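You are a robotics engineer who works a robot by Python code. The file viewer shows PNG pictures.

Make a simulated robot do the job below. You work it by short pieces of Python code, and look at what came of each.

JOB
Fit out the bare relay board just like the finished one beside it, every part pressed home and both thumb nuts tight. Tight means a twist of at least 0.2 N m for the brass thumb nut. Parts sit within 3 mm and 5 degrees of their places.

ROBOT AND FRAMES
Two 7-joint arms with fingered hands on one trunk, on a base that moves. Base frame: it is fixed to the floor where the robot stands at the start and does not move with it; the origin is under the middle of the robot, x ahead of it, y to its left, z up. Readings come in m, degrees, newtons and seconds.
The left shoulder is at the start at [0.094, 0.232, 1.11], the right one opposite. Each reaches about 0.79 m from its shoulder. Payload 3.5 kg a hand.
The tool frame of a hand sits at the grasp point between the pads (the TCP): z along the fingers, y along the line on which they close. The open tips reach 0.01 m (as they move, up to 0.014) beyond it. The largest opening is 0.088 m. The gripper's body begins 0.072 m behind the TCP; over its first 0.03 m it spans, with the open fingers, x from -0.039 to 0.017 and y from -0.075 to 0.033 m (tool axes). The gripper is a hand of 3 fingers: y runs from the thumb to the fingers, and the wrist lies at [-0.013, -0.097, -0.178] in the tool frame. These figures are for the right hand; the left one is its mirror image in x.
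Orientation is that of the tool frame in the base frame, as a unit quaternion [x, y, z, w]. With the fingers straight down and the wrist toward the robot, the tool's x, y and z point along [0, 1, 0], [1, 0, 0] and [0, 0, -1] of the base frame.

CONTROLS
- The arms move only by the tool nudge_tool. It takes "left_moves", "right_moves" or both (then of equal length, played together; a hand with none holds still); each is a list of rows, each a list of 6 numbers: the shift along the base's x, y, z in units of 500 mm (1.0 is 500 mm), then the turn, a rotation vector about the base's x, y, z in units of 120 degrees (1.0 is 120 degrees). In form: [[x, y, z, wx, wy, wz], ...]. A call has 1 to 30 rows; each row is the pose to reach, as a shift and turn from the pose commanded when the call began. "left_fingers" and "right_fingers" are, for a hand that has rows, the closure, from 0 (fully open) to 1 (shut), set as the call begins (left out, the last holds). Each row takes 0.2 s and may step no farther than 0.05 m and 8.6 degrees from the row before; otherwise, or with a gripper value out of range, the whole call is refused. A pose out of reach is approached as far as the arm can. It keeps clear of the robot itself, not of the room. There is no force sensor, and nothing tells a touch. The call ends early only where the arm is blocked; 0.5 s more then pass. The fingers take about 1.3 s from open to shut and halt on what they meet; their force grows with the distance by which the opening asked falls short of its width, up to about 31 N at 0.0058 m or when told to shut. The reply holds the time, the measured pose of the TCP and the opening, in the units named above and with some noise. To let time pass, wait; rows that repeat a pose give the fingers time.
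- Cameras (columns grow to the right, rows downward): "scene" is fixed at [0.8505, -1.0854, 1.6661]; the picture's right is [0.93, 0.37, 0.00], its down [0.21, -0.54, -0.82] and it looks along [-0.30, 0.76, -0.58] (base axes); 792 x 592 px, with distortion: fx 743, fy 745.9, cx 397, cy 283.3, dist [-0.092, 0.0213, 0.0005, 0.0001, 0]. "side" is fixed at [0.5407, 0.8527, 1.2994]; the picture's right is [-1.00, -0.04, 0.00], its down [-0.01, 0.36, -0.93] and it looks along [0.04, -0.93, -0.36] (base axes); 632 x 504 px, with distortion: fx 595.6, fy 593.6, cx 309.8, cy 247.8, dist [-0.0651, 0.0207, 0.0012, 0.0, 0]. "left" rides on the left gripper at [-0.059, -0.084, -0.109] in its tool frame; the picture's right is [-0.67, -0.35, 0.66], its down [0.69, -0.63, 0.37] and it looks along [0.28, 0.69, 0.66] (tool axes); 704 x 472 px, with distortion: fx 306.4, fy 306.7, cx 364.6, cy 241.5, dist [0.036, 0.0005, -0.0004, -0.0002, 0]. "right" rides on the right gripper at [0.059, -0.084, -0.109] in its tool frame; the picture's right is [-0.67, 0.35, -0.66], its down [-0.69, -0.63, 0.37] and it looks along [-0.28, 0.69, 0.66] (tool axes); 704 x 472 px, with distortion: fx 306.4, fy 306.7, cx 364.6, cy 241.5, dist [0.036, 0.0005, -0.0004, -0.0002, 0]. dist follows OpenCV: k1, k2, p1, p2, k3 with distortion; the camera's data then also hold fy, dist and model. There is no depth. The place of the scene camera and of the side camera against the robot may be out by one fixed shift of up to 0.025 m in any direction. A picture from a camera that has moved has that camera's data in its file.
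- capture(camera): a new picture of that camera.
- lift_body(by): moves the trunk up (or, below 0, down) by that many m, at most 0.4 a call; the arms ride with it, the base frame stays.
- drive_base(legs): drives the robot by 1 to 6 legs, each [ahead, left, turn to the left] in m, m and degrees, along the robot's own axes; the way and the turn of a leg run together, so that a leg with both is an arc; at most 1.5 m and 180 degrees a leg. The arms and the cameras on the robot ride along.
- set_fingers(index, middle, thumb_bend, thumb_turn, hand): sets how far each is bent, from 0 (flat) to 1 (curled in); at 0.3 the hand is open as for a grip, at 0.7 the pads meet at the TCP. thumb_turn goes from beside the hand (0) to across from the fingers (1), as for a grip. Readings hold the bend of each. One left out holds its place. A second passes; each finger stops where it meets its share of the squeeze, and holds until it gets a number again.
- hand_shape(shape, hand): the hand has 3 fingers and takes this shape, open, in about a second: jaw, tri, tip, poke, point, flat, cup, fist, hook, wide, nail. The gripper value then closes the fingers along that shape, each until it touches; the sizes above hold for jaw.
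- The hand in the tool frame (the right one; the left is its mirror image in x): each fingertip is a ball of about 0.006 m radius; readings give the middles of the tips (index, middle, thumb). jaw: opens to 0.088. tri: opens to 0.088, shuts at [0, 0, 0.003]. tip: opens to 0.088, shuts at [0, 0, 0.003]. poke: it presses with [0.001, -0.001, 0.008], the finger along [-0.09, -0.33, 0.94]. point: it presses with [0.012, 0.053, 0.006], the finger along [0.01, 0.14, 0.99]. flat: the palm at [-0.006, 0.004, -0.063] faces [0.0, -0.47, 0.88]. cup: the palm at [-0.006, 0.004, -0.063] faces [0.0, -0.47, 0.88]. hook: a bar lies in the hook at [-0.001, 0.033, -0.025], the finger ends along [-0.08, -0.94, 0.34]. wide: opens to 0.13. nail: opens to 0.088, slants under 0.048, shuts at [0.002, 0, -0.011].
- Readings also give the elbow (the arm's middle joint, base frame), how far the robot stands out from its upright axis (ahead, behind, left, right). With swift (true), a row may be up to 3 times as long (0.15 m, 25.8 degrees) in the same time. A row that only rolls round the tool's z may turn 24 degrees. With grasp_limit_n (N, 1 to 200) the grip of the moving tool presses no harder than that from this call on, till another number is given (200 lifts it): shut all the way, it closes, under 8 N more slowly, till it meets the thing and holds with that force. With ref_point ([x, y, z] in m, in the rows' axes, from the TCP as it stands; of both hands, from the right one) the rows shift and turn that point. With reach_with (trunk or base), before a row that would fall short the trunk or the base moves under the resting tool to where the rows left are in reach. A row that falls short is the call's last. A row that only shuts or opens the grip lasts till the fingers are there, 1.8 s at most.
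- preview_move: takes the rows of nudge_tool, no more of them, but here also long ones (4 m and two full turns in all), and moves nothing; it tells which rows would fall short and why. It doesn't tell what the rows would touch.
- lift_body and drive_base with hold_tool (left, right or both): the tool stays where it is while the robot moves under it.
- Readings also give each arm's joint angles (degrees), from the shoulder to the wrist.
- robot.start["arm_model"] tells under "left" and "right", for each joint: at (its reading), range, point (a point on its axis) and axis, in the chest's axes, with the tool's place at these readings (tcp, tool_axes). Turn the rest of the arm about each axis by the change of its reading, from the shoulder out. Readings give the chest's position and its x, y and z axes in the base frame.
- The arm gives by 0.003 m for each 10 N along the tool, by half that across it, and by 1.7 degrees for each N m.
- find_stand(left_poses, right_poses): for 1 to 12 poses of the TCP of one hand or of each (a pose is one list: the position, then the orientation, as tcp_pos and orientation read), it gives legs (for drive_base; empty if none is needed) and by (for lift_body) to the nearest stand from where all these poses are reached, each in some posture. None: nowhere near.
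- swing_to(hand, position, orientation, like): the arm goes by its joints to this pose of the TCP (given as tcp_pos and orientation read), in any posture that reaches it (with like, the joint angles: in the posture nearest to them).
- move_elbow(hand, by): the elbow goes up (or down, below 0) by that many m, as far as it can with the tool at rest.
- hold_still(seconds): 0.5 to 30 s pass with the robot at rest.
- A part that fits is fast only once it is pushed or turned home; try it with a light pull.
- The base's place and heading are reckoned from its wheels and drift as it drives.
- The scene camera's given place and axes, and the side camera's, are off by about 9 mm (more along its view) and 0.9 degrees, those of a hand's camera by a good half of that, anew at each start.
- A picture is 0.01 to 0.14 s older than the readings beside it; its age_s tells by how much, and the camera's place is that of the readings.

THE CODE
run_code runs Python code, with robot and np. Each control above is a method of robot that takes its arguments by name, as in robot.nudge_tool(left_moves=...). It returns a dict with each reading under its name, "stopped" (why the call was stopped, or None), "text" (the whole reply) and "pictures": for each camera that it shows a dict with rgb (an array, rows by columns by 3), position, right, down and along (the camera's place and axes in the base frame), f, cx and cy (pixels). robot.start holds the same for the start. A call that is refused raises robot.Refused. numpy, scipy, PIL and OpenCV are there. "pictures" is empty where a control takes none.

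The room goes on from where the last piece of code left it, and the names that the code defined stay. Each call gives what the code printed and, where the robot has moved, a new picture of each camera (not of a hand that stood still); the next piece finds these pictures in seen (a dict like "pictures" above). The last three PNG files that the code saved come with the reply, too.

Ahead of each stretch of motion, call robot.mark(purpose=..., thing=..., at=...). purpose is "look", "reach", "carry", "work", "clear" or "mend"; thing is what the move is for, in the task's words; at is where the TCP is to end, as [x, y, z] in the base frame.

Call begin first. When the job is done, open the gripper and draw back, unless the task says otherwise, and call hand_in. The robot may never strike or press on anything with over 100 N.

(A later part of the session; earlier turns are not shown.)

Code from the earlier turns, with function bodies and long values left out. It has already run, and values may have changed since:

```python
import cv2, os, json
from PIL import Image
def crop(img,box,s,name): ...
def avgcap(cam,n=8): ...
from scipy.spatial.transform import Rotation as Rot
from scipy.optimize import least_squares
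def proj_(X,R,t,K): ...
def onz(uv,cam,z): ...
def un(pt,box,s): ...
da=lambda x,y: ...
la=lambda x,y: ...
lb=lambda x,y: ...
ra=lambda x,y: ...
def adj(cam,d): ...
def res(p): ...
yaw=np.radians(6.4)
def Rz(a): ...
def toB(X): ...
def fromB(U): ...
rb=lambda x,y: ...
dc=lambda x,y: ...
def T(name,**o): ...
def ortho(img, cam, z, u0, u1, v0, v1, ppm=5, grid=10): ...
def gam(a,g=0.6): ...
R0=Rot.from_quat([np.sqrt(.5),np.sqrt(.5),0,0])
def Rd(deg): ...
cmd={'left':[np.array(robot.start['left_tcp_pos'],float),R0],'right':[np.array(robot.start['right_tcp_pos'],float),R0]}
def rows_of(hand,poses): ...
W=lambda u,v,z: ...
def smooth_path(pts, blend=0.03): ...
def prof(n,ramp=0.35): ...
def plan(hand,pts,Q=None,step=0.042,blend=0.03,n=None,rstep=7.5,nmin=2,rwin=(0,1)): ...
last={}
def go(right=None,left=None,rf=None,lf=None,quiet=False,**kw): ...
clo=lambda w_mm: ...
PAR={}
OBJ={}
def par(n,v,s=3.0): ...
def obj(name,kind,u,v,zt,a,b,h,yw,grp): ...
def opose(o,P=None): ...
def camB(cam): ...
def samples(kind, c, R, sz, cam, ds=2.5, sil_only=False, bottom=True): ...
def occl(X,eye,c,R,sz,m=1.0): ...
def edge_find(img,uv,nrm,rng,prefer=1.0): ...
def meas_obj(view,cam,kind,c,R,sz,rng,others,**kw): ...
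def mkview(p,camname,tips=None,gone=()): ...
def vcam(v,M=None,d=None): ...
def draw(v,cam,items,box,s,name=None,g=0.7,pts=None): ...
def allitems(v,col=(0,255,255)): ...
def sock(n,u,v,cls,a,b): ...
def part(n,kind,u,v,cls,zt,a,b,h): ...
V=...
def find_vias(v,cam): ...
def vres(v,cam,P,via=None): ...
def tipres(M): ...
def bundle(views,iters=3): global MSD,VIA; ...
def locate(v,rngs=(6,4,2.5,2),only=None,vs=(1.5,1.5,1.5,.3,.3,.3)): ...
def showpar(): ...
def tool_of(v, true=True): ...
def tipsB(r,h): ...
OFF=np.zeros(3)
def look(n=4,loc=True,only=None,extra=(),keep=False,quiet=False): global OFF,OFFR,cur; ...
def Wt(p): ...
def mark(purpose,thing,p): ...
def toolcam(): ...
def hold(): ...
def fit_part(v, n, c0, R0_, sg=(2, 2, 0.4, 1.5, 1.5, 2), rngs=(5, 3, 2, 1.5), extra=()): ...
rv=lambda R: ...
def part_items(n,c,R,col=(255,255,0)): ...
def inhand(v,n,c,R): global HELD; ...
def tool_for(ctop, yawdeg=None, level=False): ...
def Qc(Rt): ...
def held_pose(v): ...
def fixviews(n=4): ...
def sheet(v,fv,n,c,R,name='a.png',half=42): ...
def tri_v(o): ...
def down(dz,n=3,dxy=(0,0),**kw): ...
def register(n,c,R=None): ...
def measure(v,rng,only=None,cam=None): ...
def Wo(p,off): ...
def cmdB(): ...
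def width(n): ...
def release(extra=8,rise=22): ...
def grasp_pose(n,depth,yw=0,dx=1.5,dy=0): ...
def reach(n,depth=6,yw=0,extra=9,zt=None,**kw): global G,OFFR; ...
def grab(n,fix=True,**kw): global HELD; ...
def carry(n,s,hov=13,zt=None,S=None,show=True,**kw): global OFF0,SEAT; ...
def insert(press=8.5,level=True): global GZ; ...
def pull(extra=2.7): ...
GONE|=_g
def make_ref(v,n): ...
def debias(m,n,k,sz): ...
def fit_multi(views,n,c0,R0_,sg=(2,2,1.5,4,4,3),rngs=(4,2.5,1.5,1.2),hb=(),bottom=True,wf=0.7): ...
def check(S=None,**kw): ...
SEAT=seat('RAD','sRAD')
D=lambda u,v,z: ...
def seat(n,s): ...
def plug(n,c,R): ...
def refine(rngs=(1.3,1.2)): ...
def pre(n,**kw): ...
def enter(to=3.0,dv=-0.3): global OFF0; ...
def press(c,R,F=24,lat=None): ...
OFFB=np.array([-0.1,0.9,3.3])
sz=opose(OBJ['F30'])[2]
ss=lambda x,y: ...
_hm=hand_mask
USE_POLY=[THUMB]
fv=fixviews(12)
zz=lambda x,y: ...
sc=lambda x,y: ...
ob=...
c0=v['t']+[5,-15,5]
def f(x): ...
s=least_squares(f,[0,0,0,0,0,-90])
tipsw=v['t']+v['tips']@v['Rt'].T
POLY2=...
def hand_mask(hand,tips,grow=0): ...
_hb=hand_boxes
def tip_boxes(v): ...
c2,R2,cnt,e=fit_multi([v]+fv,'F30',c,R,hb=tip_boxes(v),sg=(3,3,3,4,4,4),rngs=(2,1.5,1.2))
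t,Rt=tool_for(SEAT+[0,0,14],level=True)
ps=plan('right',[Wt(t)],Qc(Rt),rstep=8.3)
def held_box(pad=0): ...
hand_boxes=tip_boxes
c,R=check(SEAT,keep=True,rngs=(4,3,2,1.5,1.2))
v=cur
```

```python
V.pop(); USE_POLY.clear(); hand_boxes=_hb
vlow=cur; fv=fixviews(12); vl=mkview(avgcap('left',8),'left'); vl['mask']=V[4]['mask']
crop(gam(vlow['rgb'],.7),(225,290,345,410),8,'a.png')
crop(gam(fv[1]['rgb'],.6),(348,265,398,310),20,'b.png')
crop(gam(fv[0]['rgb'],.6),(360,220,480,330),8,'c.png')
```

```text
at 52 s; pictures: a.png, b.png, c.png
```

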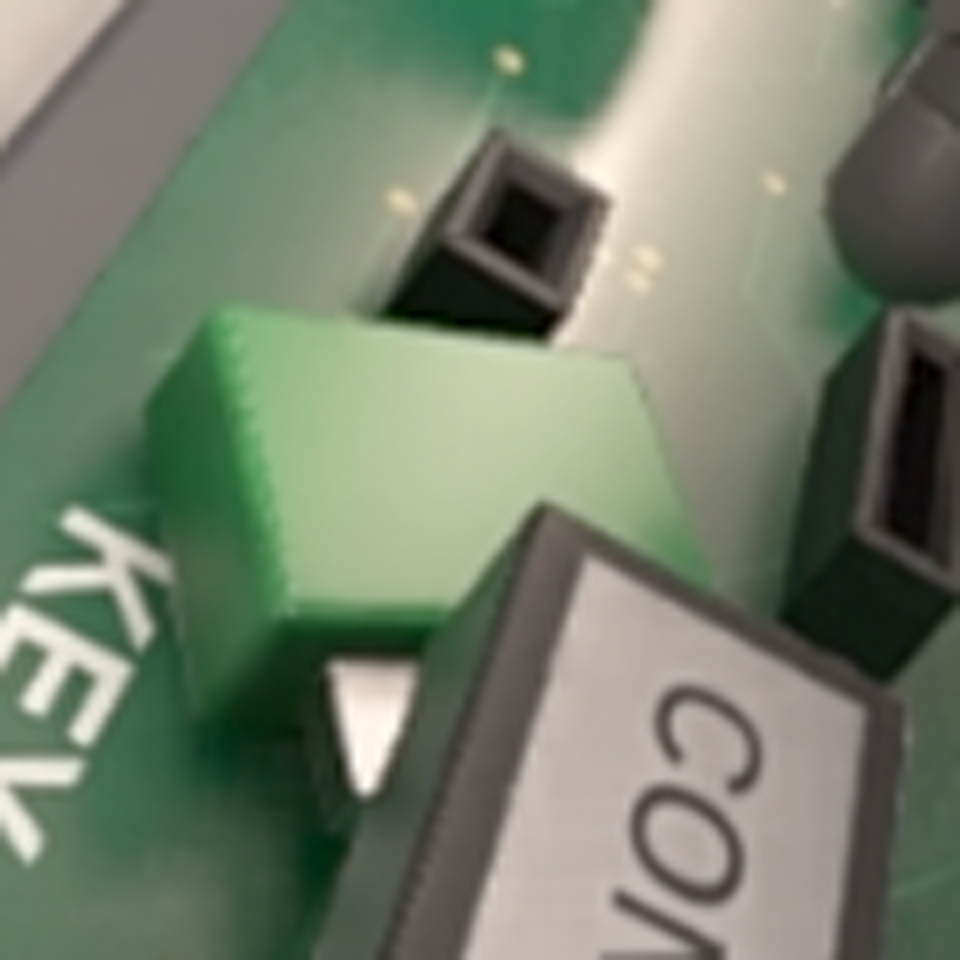

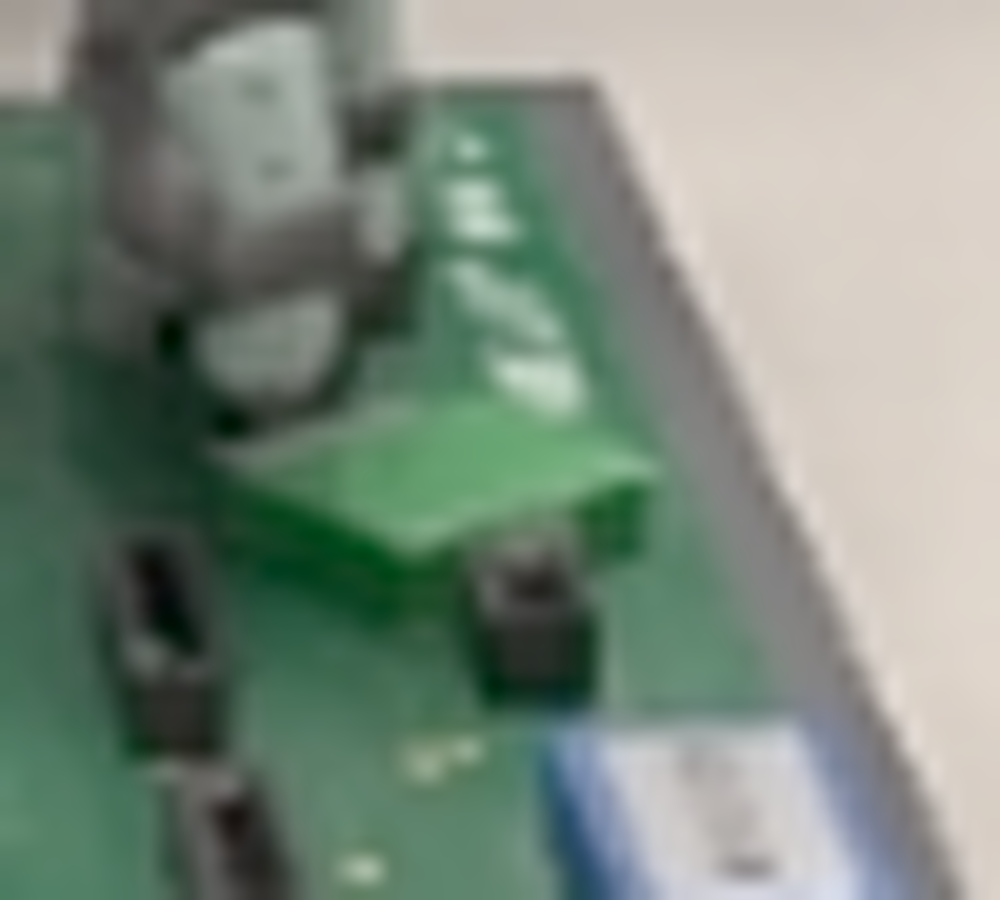

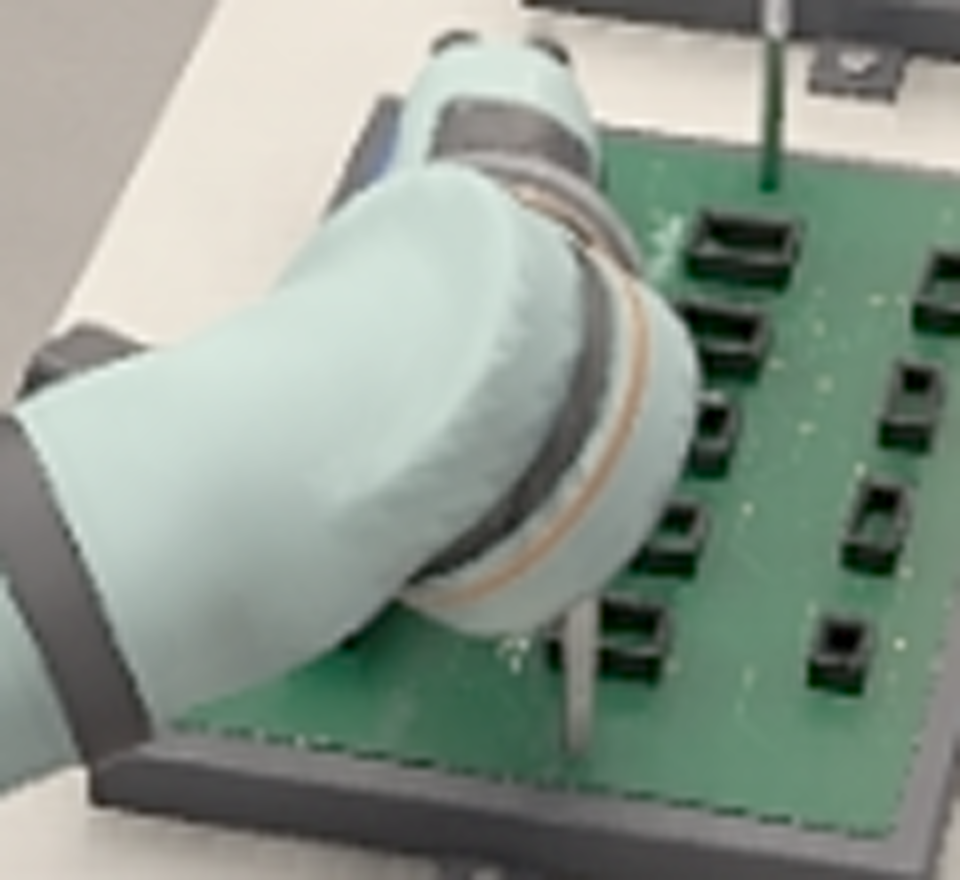

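```python
za=lambda x,y:un((x,y),(225,290),8); zb=lambda x,y:un((x,y),(348,265),20)
zt_=PAR['zpcb']+8.5
for nme,uv in (('top,-u end',za(215,306)),('top,+u end',za(630,355)),('bottom,-u end',za(287,610))): print(nme,onz(uv,vcam(vlow),zt_)[0])
for uv in (zb(665,468),zb(412,548),zb(495,392),zb(235,470)): print(onz(uv,vcam(fv[1]),zt_)[0])
print('plug',onz([za(328,661),za(363,800)],vcam(vlow),PAR['zpcb']+6))
A_=onz(za(215,306),vcam(vlow),zt_)[0]; B_=onz(za(630,355),vcam(vlow),zt_)[0]
ey=(B_-A_)/np.linalg.norm(B_-A_); ez=np.cross([0,0,1],ey); ex=np.cross(ey,ez)
RL=np.c_[ex,ey,ez]; cL=(A_+B_)/2-[0,0,4.25]; print(RL)
_g=set(GONE)
c,R,cnt,e=fit_multi([vlow,fv[1]],'F30',cL,RL,sg=(2,2,.2,.3,.3,4),rngs=(3,2,1.5,1.2)); print(c,R,cnt,e); cL,RL=c,R
draw(vlow,vcam(vlow),part_items('F30',c,R)+[('box',c-R[:,2]*sz[2],R,np.array([3.5,20,9.4]),(255,0,255))],(225,290,345,410),8,'a.png')
def planview(extra=(),box=(-110,30,-110,60),s=7,name='b.png'):
    u0,u1,v0,v1=box; im=np.full((int((u1-u0)*s),int((v1-v0)*s),3),255,np.uint8); P=lambda p:(int((v1-p[1])*s),int((u1-p[0])*s))
    def bx(c,R,sz,col,txt=''):
        pts=np.array([P(c+R@(np.array([a,b,h])*sz)) for a in(-.5,.5) for b in(-.5,.5) for h in(0,-1)]); cv2.polylines(im,[cv2.convexHull(pts)],True,col,2); cv2.putText(im,txt,P(c),0,0.45,col,1)
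    for n,o in OBJ.items():
        if n not in GONE: bx(*opose(o),(0,0,0),'%s %.0f'%(n,PAR[o['zt']]))
    for e in extra:
        if len(e)==4: bx(*e)
        else: cv2.circle(im,P(e[0]),int(e[1]*s),e[2],2)
    Image.fromarray(im).save(name)
planview([(c,R,sz,(0,160,0)),(c-R[:,2]*sz[2],R,np.array([3.5,20,9.4]),(150,150,150))])
```

```text
top,-u end [-81.9728 -27.9151 889.5681]
top,+u end [-58.3629 -12.5108 889.5681]
bottom,-u end [-71.1097 -44.3052 889.5681]
[-83.5087 -28.5468 889.5681]
[-59.5869 -14.399  889.5681]
[-71.6931 -45.2095 889.5681]
[-47.0766 -31.057  889.5681]
plug [[-67.6666 -43.1852 887.0681]
 [-63.3499 -49.5758 887.0681]]
[[ 0.      0.8375 -0.5464]
 [-0.      0.5464  0.8375]
 [ 1.      0.      0.    ]]
[-70.7291 -20.5873 885.3017] [[ 0.0016  0.8264 -0.5631]
 [ 0.021   0.5629  0.8262]
 [ 0.9998 -0.0132 -0.0164]] {'right': 119, 'side': 39} 0.19
at 52 s; pictures: a.png, b.png
```

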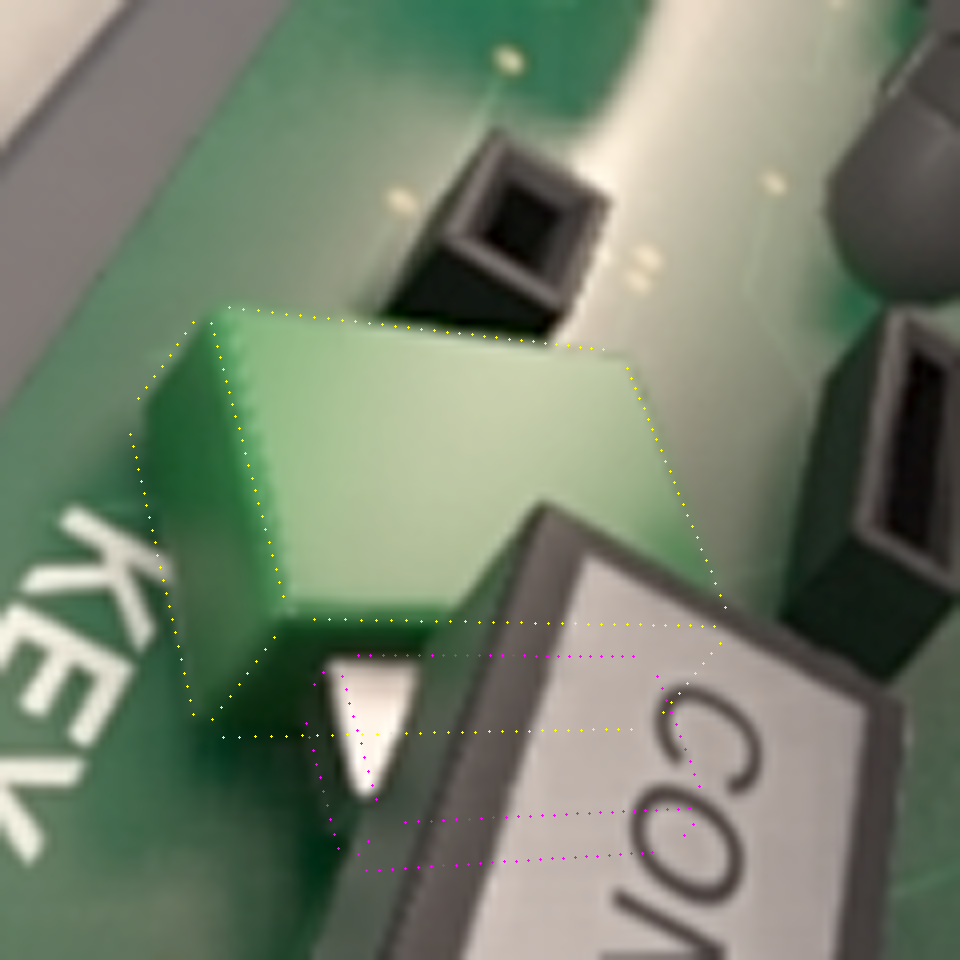

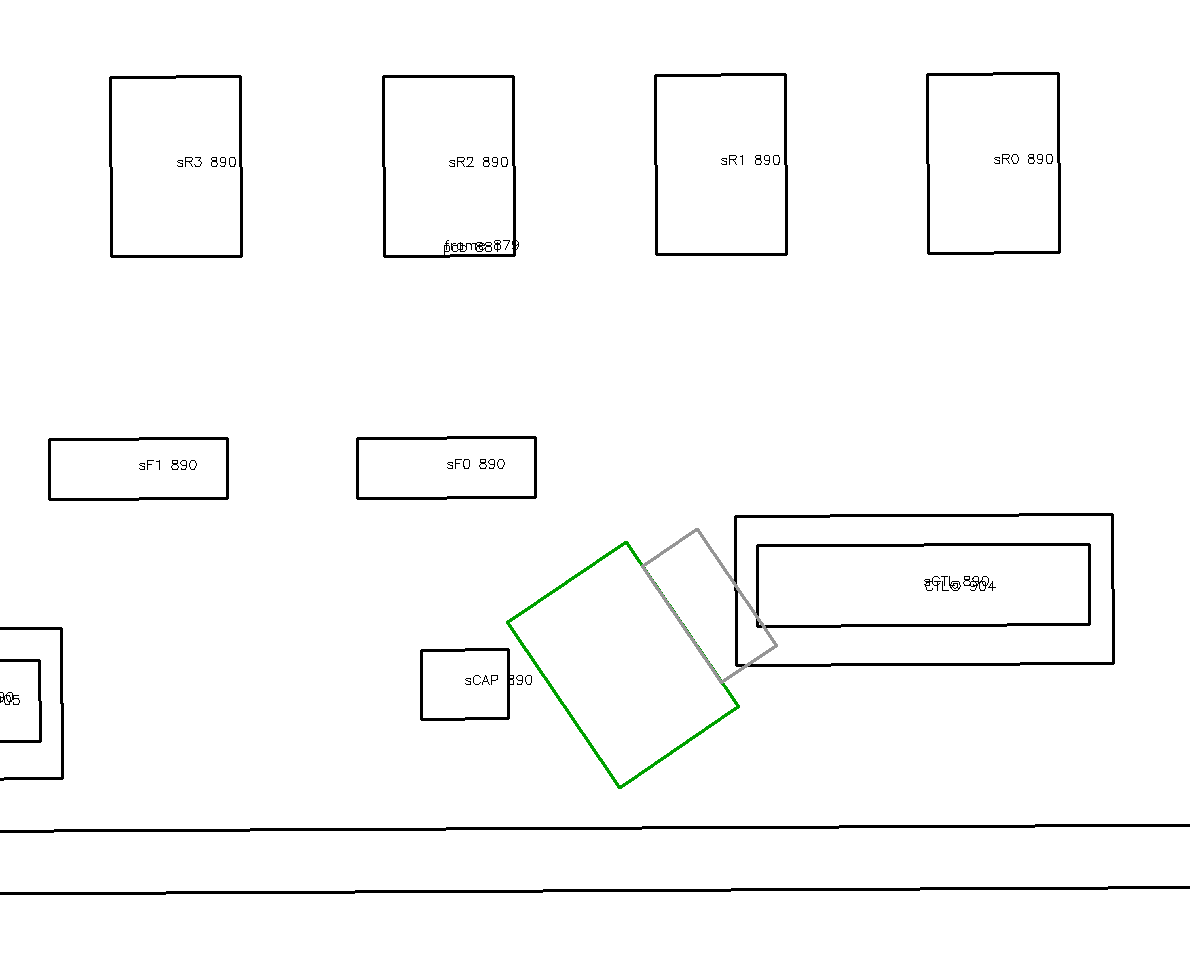

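```python
def rect(c,th,a0,a1,b0,b1):
    e1=np.array([np.cos(th),np.sin(th)]); e2=np.array([-e1[1],e1[0]])
    return np.array([c+a*e1+b*e2 for a,b in((a0,b0),(a1,b0),(a1,b1),(a0,b1))])
def pdist(P,Q):
    def sd(A,B): return min(-cv2.pointPolygonTest(B.astype(np.float32),(float(p[0]),float(p[1])),True) for p in A)
    return min(sd(P,Q),sd(Q,P))
def orect(n):
    c,R,s=opose(OBJ[n]); return rect(c[:2],np.arctan2(R[1,0],R[0,0]),-s[0]/2,s[0]/2,-s[1]/2,s[1]/2)
obsS=[orect(k) for k in('sCTL','sCAP','sF0')]; obsC=orect('CTL@').astype(np.float32)
th0=np.arctan2(RL[1,1],RL[0,1]); print(np.degrees(th0))
SF=(4.5,18.5); EO=7.
def clear(q):
    c,th=q[:2],np.radians(q[2]); body=rect(c,th,-14.2,14.2,-20.4,0); pl=rect(c,th,-10,10,-29.5,-20.4)
    d=min(pdist(P,Q) for P in(body,pl) for Q in obsS)
    e1=np.array([np.cos(th),np.sin(th)]); e2=np.array([-e1[1],e1[0]])
    f=min(-cv2.pointPolygonTest(obsC,tuple(map(float,c+(EO+k)*e1-SF[1]*e2)),True)-7 for k in(0,6,12))
    return d,f
q0=np.r_[cL[:2],np.degrees(th0)]; q1=np.array([-95.5,-30.5,90.])
def bez(x,n=16):
    P=[q0,x[:3],x[3:],q1]; t=np.linspace(0,1,n+1)[1:,None]
    return (1-t)**3*P[0]+3*t*(1-t)**2*P[1]+3*t*t*(1-t)*P[2]+t**3*P[3]
def cost(x):
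    Q=bez(x); cl=np.array([clear(q) for q in Q]); want=np.minimum(3,0.3+0.7*np.arange(len(Q)))
    return (np.maximum(0,want-cl[:,0])**2).sum()+(np.maximum(0,3-cl[:,1])**2).sum()+0.002*(np.diff(np.vstack([q0,Q])*[1,1,.3],axis=0)**2).sum()
from scipy.optimize import minimize
s=minimize(cost,np.r_[q0+[-8,-5,5],q1+[8,0,-25]],method='Nelder-Mead',options=dict(maxiter=900)); DR=bez(s.x,12)
print(clear(q0))
for q in DR: print(np.round(q,1),np.round(clear(q),1))
ex_=[]
for q in [q0]+list(DR[1::2]):
    th=np.radians(q[2]); R_=np.c_[[0,0,1],[np.cos(th),np.sin(th),0],[-np.sin(th),np.cos(th),0]]; c_=np.r_[q[:2],885.3]
    ex_+=[(c_,R_,sz,(0,160,0)),(c_-R_[:,2]*20.4,R_,np.array([3.5,20,9.1]),(150,150,150))]+[(c_+EO*R_[:,1]-s_*R_[:,2],6,(255,0,0)) for s_ in SF]
planview(ex_,box=(-115,-20,-80,20),s=9)
print(onz([[231,540],[428,141]],vcam(V[0]),PAR['tr.z']-14))
```

```text
34.262707090376516
(-0.3381012497921584, 6.177521033135889)
[-74.6 -21.9  34.3] [0.8 4.9]
[-77.8 -23.1  35.7] [1.6 4.1]
[-80.5 -24.2  38.4] [2.4 3.8]
[-82.8 -25.2  42.2] [3.1 3.9]
[-84.8 -26.2  46.8] [4.  4.5]
[-86.5 -27.   52.2] [4.8 5.6]
[-88.  -27.8  58.2] [5.5 7. ]
[-89.4 -28.5  64.5] [6.  8.7]
[-90.8 -29.1  71. ] [ 6.3 10.6]
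[-92.2 -29.7  77.5] [ 6.5 12.8]
[-93.7 -30.1  83.9] [ 5.4 15.2]
[-95.5 -30.5  90. ] [ 4.4 17.7]
[[-147.6003 -609.0728  862.2959]
 [-153.7442  581.5185  862.2959]]
at 52 s; pictures: b.png
```

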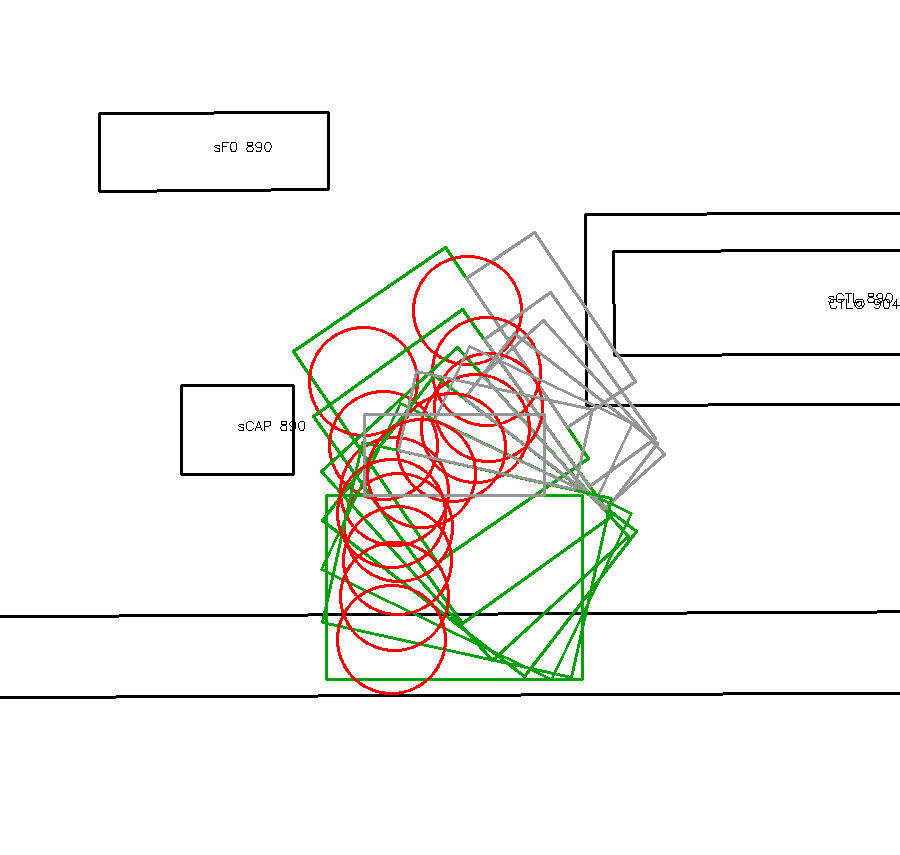

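```python
def drag_pose(q,z):
    th=np.radians(q[2]); e1=np.array([np.cos(th),np.sin(th),0]); e2=np.array([-e1[1],e1[0],0])
    return np.r_[q[:2],z]+e1*(EO-24.5)-e2*9.5,Rz(th)@R0.as_matrix()
ZC=PAR['zpcb']+8.5+6+3.4
t,Rt=drag_pose(q0,ZC+8); mark('mend','green 30 fuse',t); p=cmdB(); OFFR=np.array([-.1,-.15,0])
ps=plan('right',[W(p[0],p[1],p[2]+30),Wo(t+[0,0,22],OFFB),Wo(t,OFFB)],Qc(Rt),blend=0.02,rwin=(0.1,0.85))
print(len(ps)); p_,Q_=cmd['right']
go(right=[(p_+[0,0,0.006],Q_),(p_+[0,0,0.016],Q_)],quiet=True)
ps=plan('right',[W(p[0],p[1],p[2]+32),Wo(t+[0,0,22],OFFB),Wo(t,OFFB)],Qc(Rt),blend=0.02,rwin=(0.05,0.85))
go(right=ps,rf=clo(36)); print(last['right_fingertips'],last['right_bend'])
v=look(extra=[(cL,RL,sz+[1,1,9])],keep=True); fv=fixviews()
c,R,cnt,e=fit_multi([v]+fv,'F30',cL,RL,sg=(2,2,.2,.3,.3,4),rngs=(3,2,1.5,1.2),hb=hand_boxes(v)); print(c-cL,rv(R@RL.T),cnt,e)
sheet(v,fv,'F30',c,R); draw(v,vcam(v),[],(280,215,420,355),7,'b.png',g=0.55);
```

```text
16
t=56.1 stop None cmdB [-79.7 -39.2 903.7] err [-1.4  1.3  2.4] rot [-0.14  0.01  0.16] w 0.0355
[[0.0048, 0.0242, 0.0044], [-0.009, 0.0241, 0.0033], [-0.0009, -0.0255, 0.0029]] [0.53, 0.53, 0.55, 1.0]
look (504, 0.17) tool [-79.3 -38.2 907. ] vis-nom [-0.2 -0.3 -0.7] off [0.4 1.  3.3] [-0.21 -0.26  0.09] tcp-reading [-1.8  0.3 -0.9]
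[-0.1142  0.3488  0.1316] [ 0.6382 -0.0449 -1.5405] {'right': 132, 'scene': 14, 'side': 35} 0.13
at 56 s; pictures: scene, right, side, a.png, b.png
```

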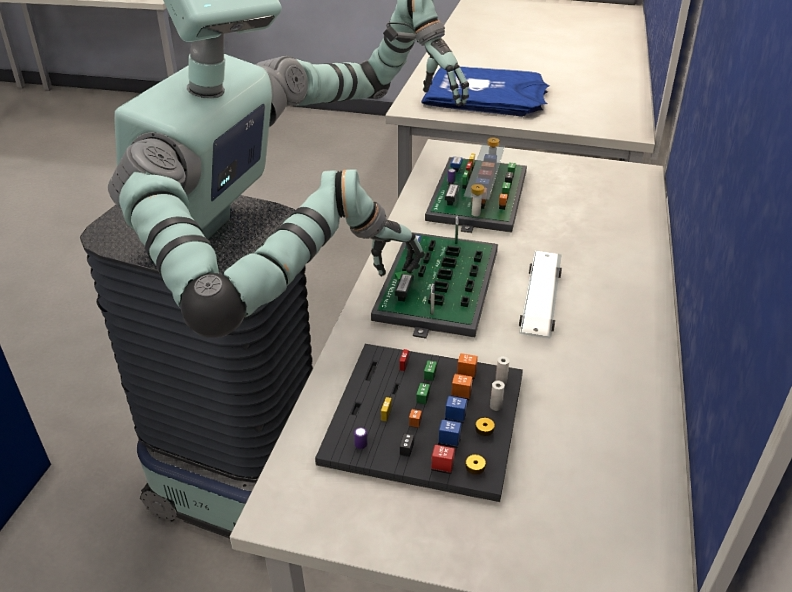

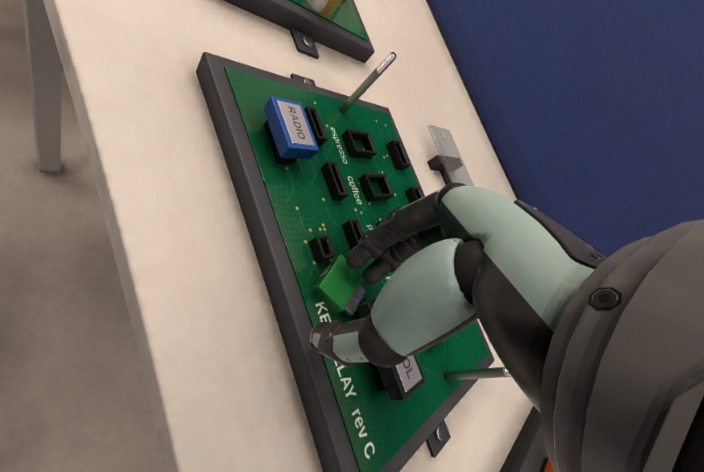

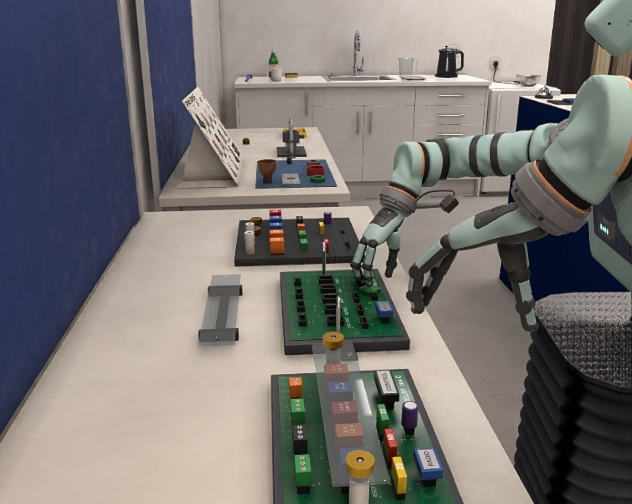

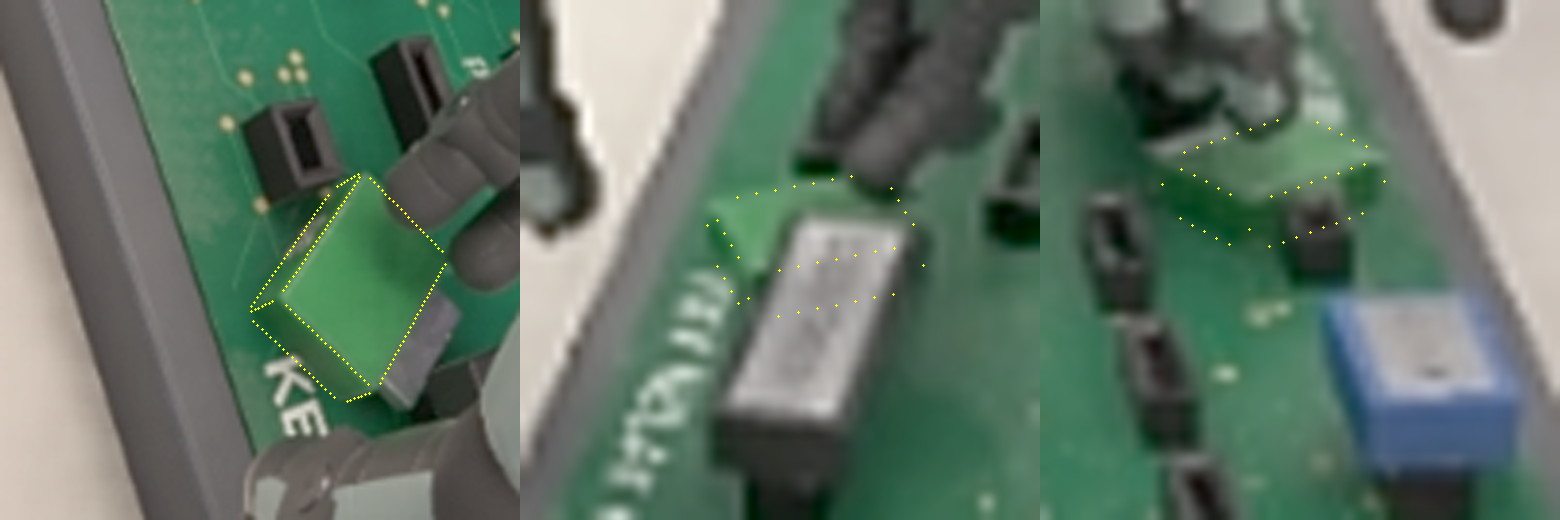

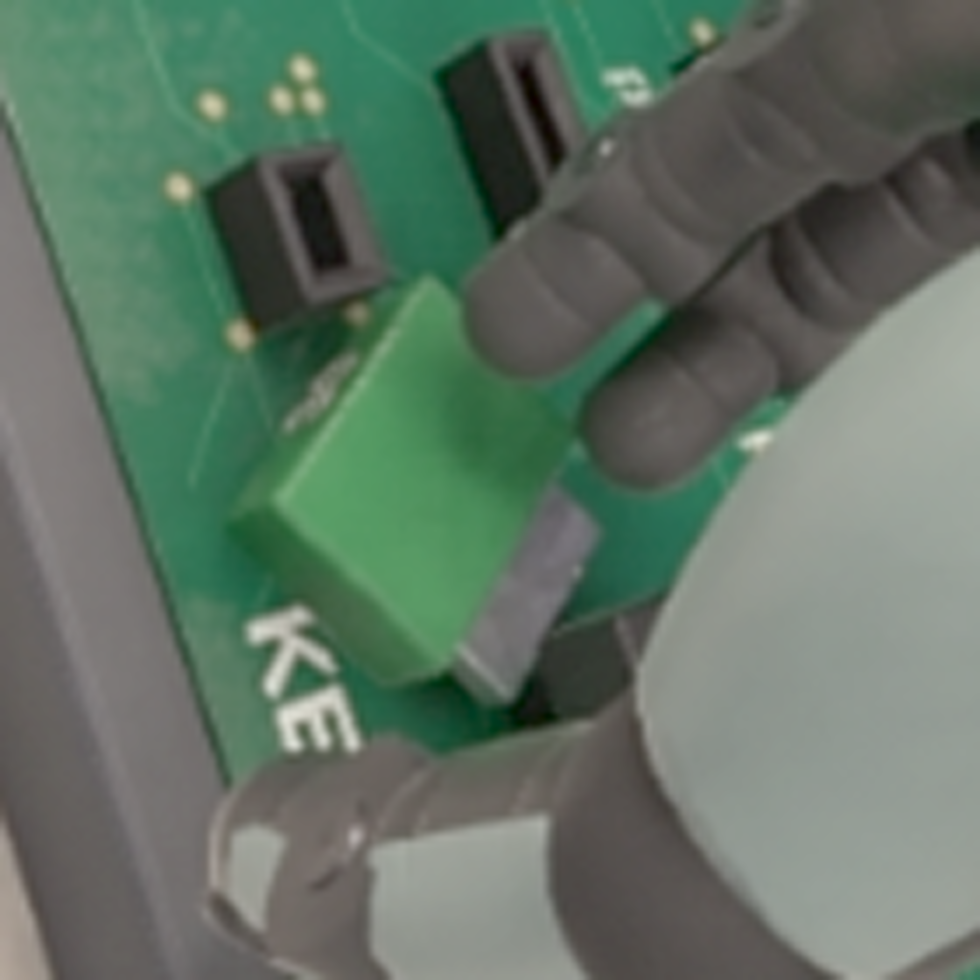

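```python
OFF0=OFF.copy(); cL,RL=c,R
def dp(q,z): 
    t,Rt=drag_pose(q,z); return (Wo(t,OFF0),Qc(Rt))
_or=OFFR.copy()
ps=[dp(q0,ZC+4),dp(q0,ZC),dp(q0,ZC-1.4),dp((q0+DR[0])/2,ZC-1.4)]+[dp(q,ZC-1.4) for q in DR[:4]]
go(right=ps,quiet=True)
def fuse_at(q):
    th=np.radians(q[2]); return np.r_[q[:2],PAR['zpcb']+4.3],np.c_[[0,0,1],[np.cos(th),np.sin(th),0],[-np.sin(th),np.cos(th),0]]
cc,RR_=fuse_at(DR[3])
v=look(extra=[(cc,RR_,sz+[1,4,12])]); fv=fixviews(); print(OFF-OFF0,last['right_fingertips'])
c,R,cnt,e=fit_multi([v]+fv,'F30',cc,RR_,sg=(3,3,.2,.3,.3,6),rngs=(6,4,2,1.5,1.2),hb=hand_boxes(v)); print(c-cc,rv(R@RR_.T),cnt,e)
sheet(v,fv,'F30',c,R)
```

```text
look (417, 0.18) tool [-88.9 -44.1 899.6] vis-nom [-0.5 -1.5 -0.8] off [0.9 0.9 5.3] [ 0.08 -0.46 -0.24] tcp-reading [1.  0.5 0.1]
[ 0.5009 -0.0385  2.0193] [[0.0048, 0.0242, 0.0044], [-0.009, 0.0241, 0.0033], [-0.0009, -0.0255, 0.0029]]
[ 1.734   0.8059 -0.0199] [ 0.0349  0.01   -8.411 ] {'right': 78, 'scene': 18, 'side': 24} 0.17
at 58 s; pictures: scene, right, side, a.png
```

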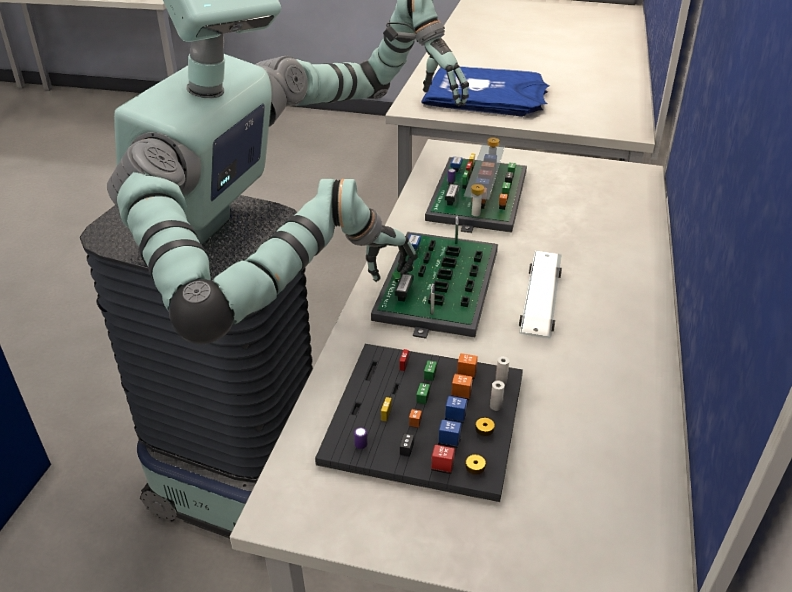

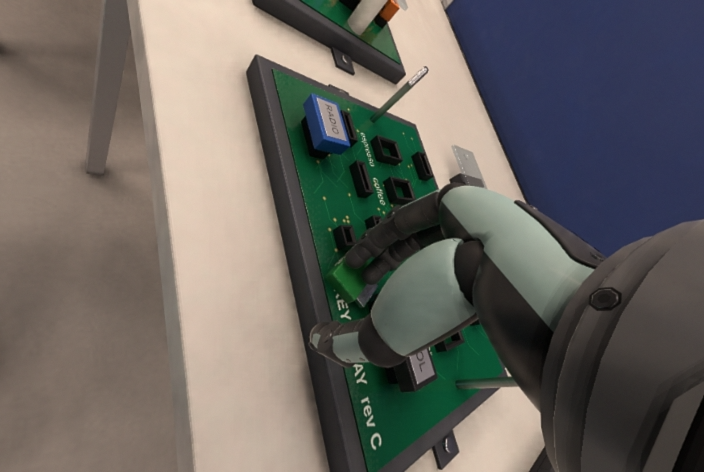

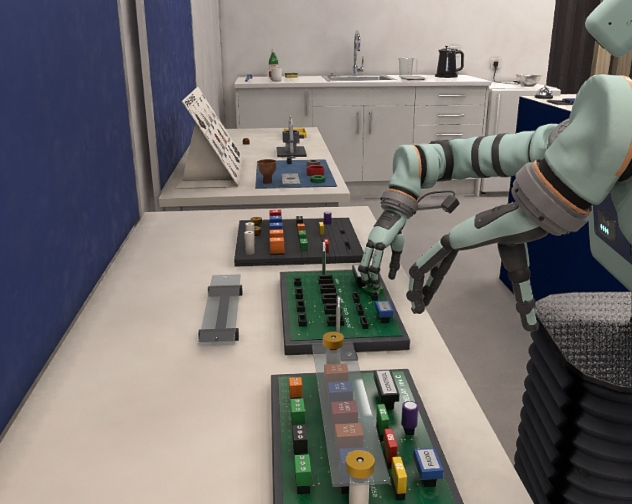

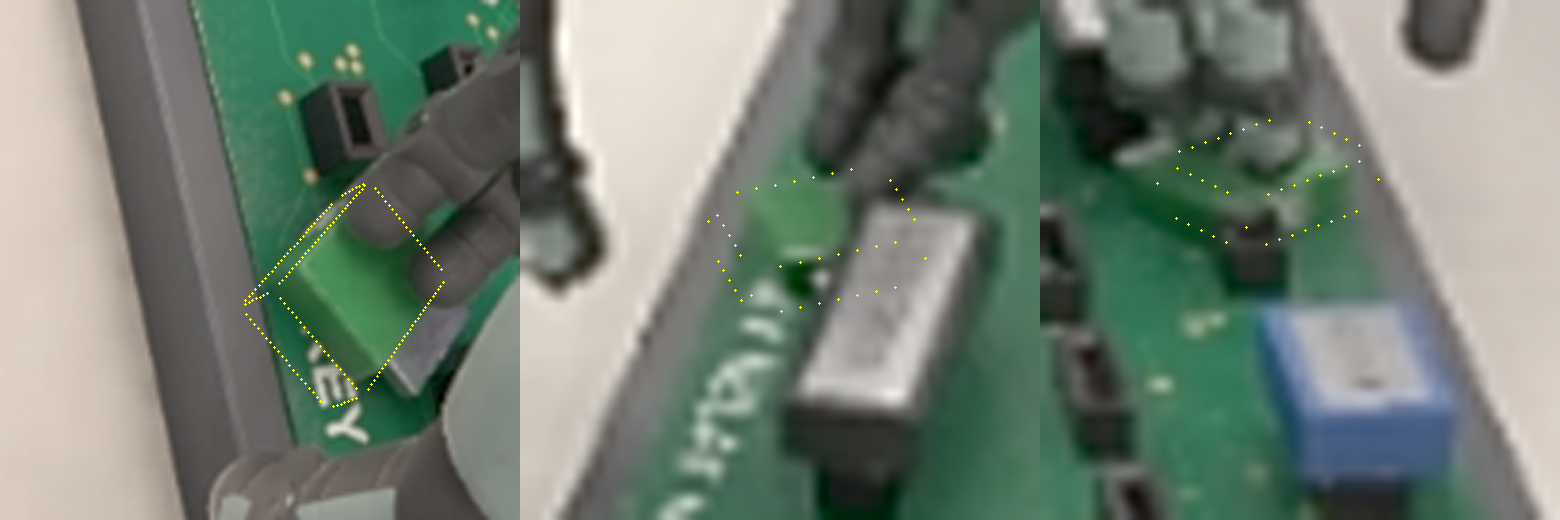

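```python
def fit_flat(v,fv,qs,n='F30'):
    best=None
    for q in qs:
        cc,RR_=fuse_at(q); c,R,cnt,e=fit_multi([v]+fv,n,cc,RR_,sg=(3,3,.2,.3,.3,6),rngs=(3,2,1.5,1.2),hb=hand_boxes(v))
        tot=sum(cnt.values()); sc_=e/tot**1.0
        print(np.round(q,1),'->',np.round(c,1),round(np.degrees(np.arctan2(R[1,1],R[0,1])),1),cnt,e)
        if best is None or sc_<best[0]: best=(sc_,c,R)
    return best[1:]
c,R=fit_flat(v,fv,[q0,np.r_[DR[0][:2],34],np.r_[DR[1][:2],34]])
sheet(v,fv,'F30',c,R); draw(v,vcam(v),part_items('F30',c,R),(300,215,420,335),8,'b.png',g=0.55);
```

```text
[-70.7 -20.6  34.3] -> [-69.5 -19.2 885.4] 34.1 {'right': 38, 'scene': 8, 'side': 24} 0.14
[-74.6 -21.9  34. ] -> [-75.3 -21.3 885.4] 32.8 {'right': 80, 'scene': 13, 'side': 24} 0.23
[-77.8 -23.1  34. ] -> [-76.6 -21.4 885.4] 34.6 {'right': 81, 'scene': 13, 'side': 27} 0.14
at 58 s; pictures: a.png, b.png
```

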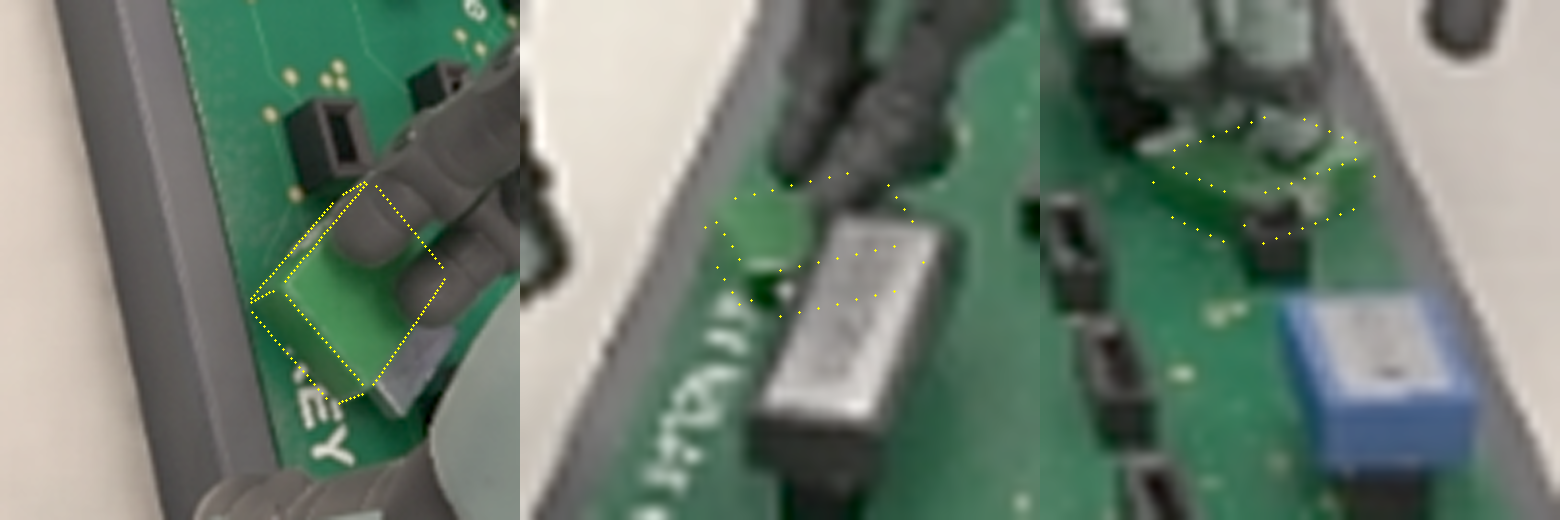

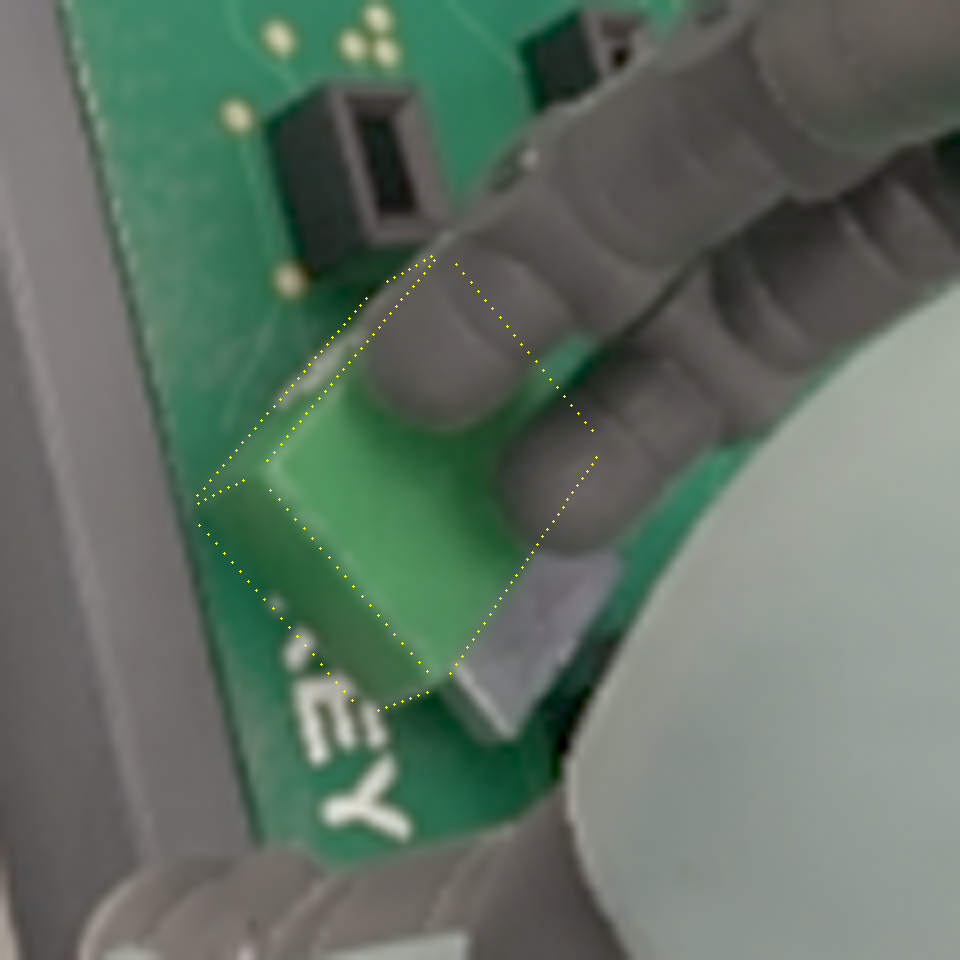

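```python
cL,RL=c,R; t_before=cur['t'].copy()
p,Q=cmd['right']
go(right=[(p+D(-6.5*f,-4.2*f,0),Q) for f in(0.2,0.5,0.8,1)],quiet=True)
qn=np.r_[cL[:2],34.6]
cc,RR_=fuse_at(qn+[-5,-3,0]); v=look(extra=[(cc,RR_,sz+[1,8,12])]); fv=fixviews(); print(OFF-OFF0,cur['t']-t_before)
c,R=fit_flat(v,fv,[qn+[-6.5*f,-4.2*f,0] for f in(0,.3,.6,1)])
sheet(v,fv,'F30',c,R); draw(v,vcam(v),part_items('F30',c,R),(300,215,420,335),8,'b.png',g=0.55);
```

```text
look (407, 0.18) tool [-95.4 -47.8 899.5] vis-nom [-1.2  0.1 -0.6] off [0.9 1.3 5.2] [ 0.11 -0.34 -0.05] tcp-reading [-0.6  1.8  0.2]
[0.5195 0.3765 1.9208] [-6.4814 -3.785  -0.0985]
[-76.6 -21.4  34.6] -> [-74.2 -20.  885.4] 33.2 {'right': 38, 'scene': 4, 'side': 22} 0.17
[-78.6 -22.7  34.6] -> [-80.1 -24.1 885.3] 33.9 {'right': 72, 'scene': 17, 'side': 27} 0.16
[-80.5 -23.9  34.6] -> [-80.1 -24.1 885.3] 33.9 {'right': 75, 'scene': 17, 'side': 27} 0.16
[-83.1 -25.6  34.6] -> [-82.8 -25.9 885.4] 34.9 {'right': 61, 'scene': 18, 'side': 23} 0.14
at 59 s; pictures: scene, right, side, a.png, b.png
```

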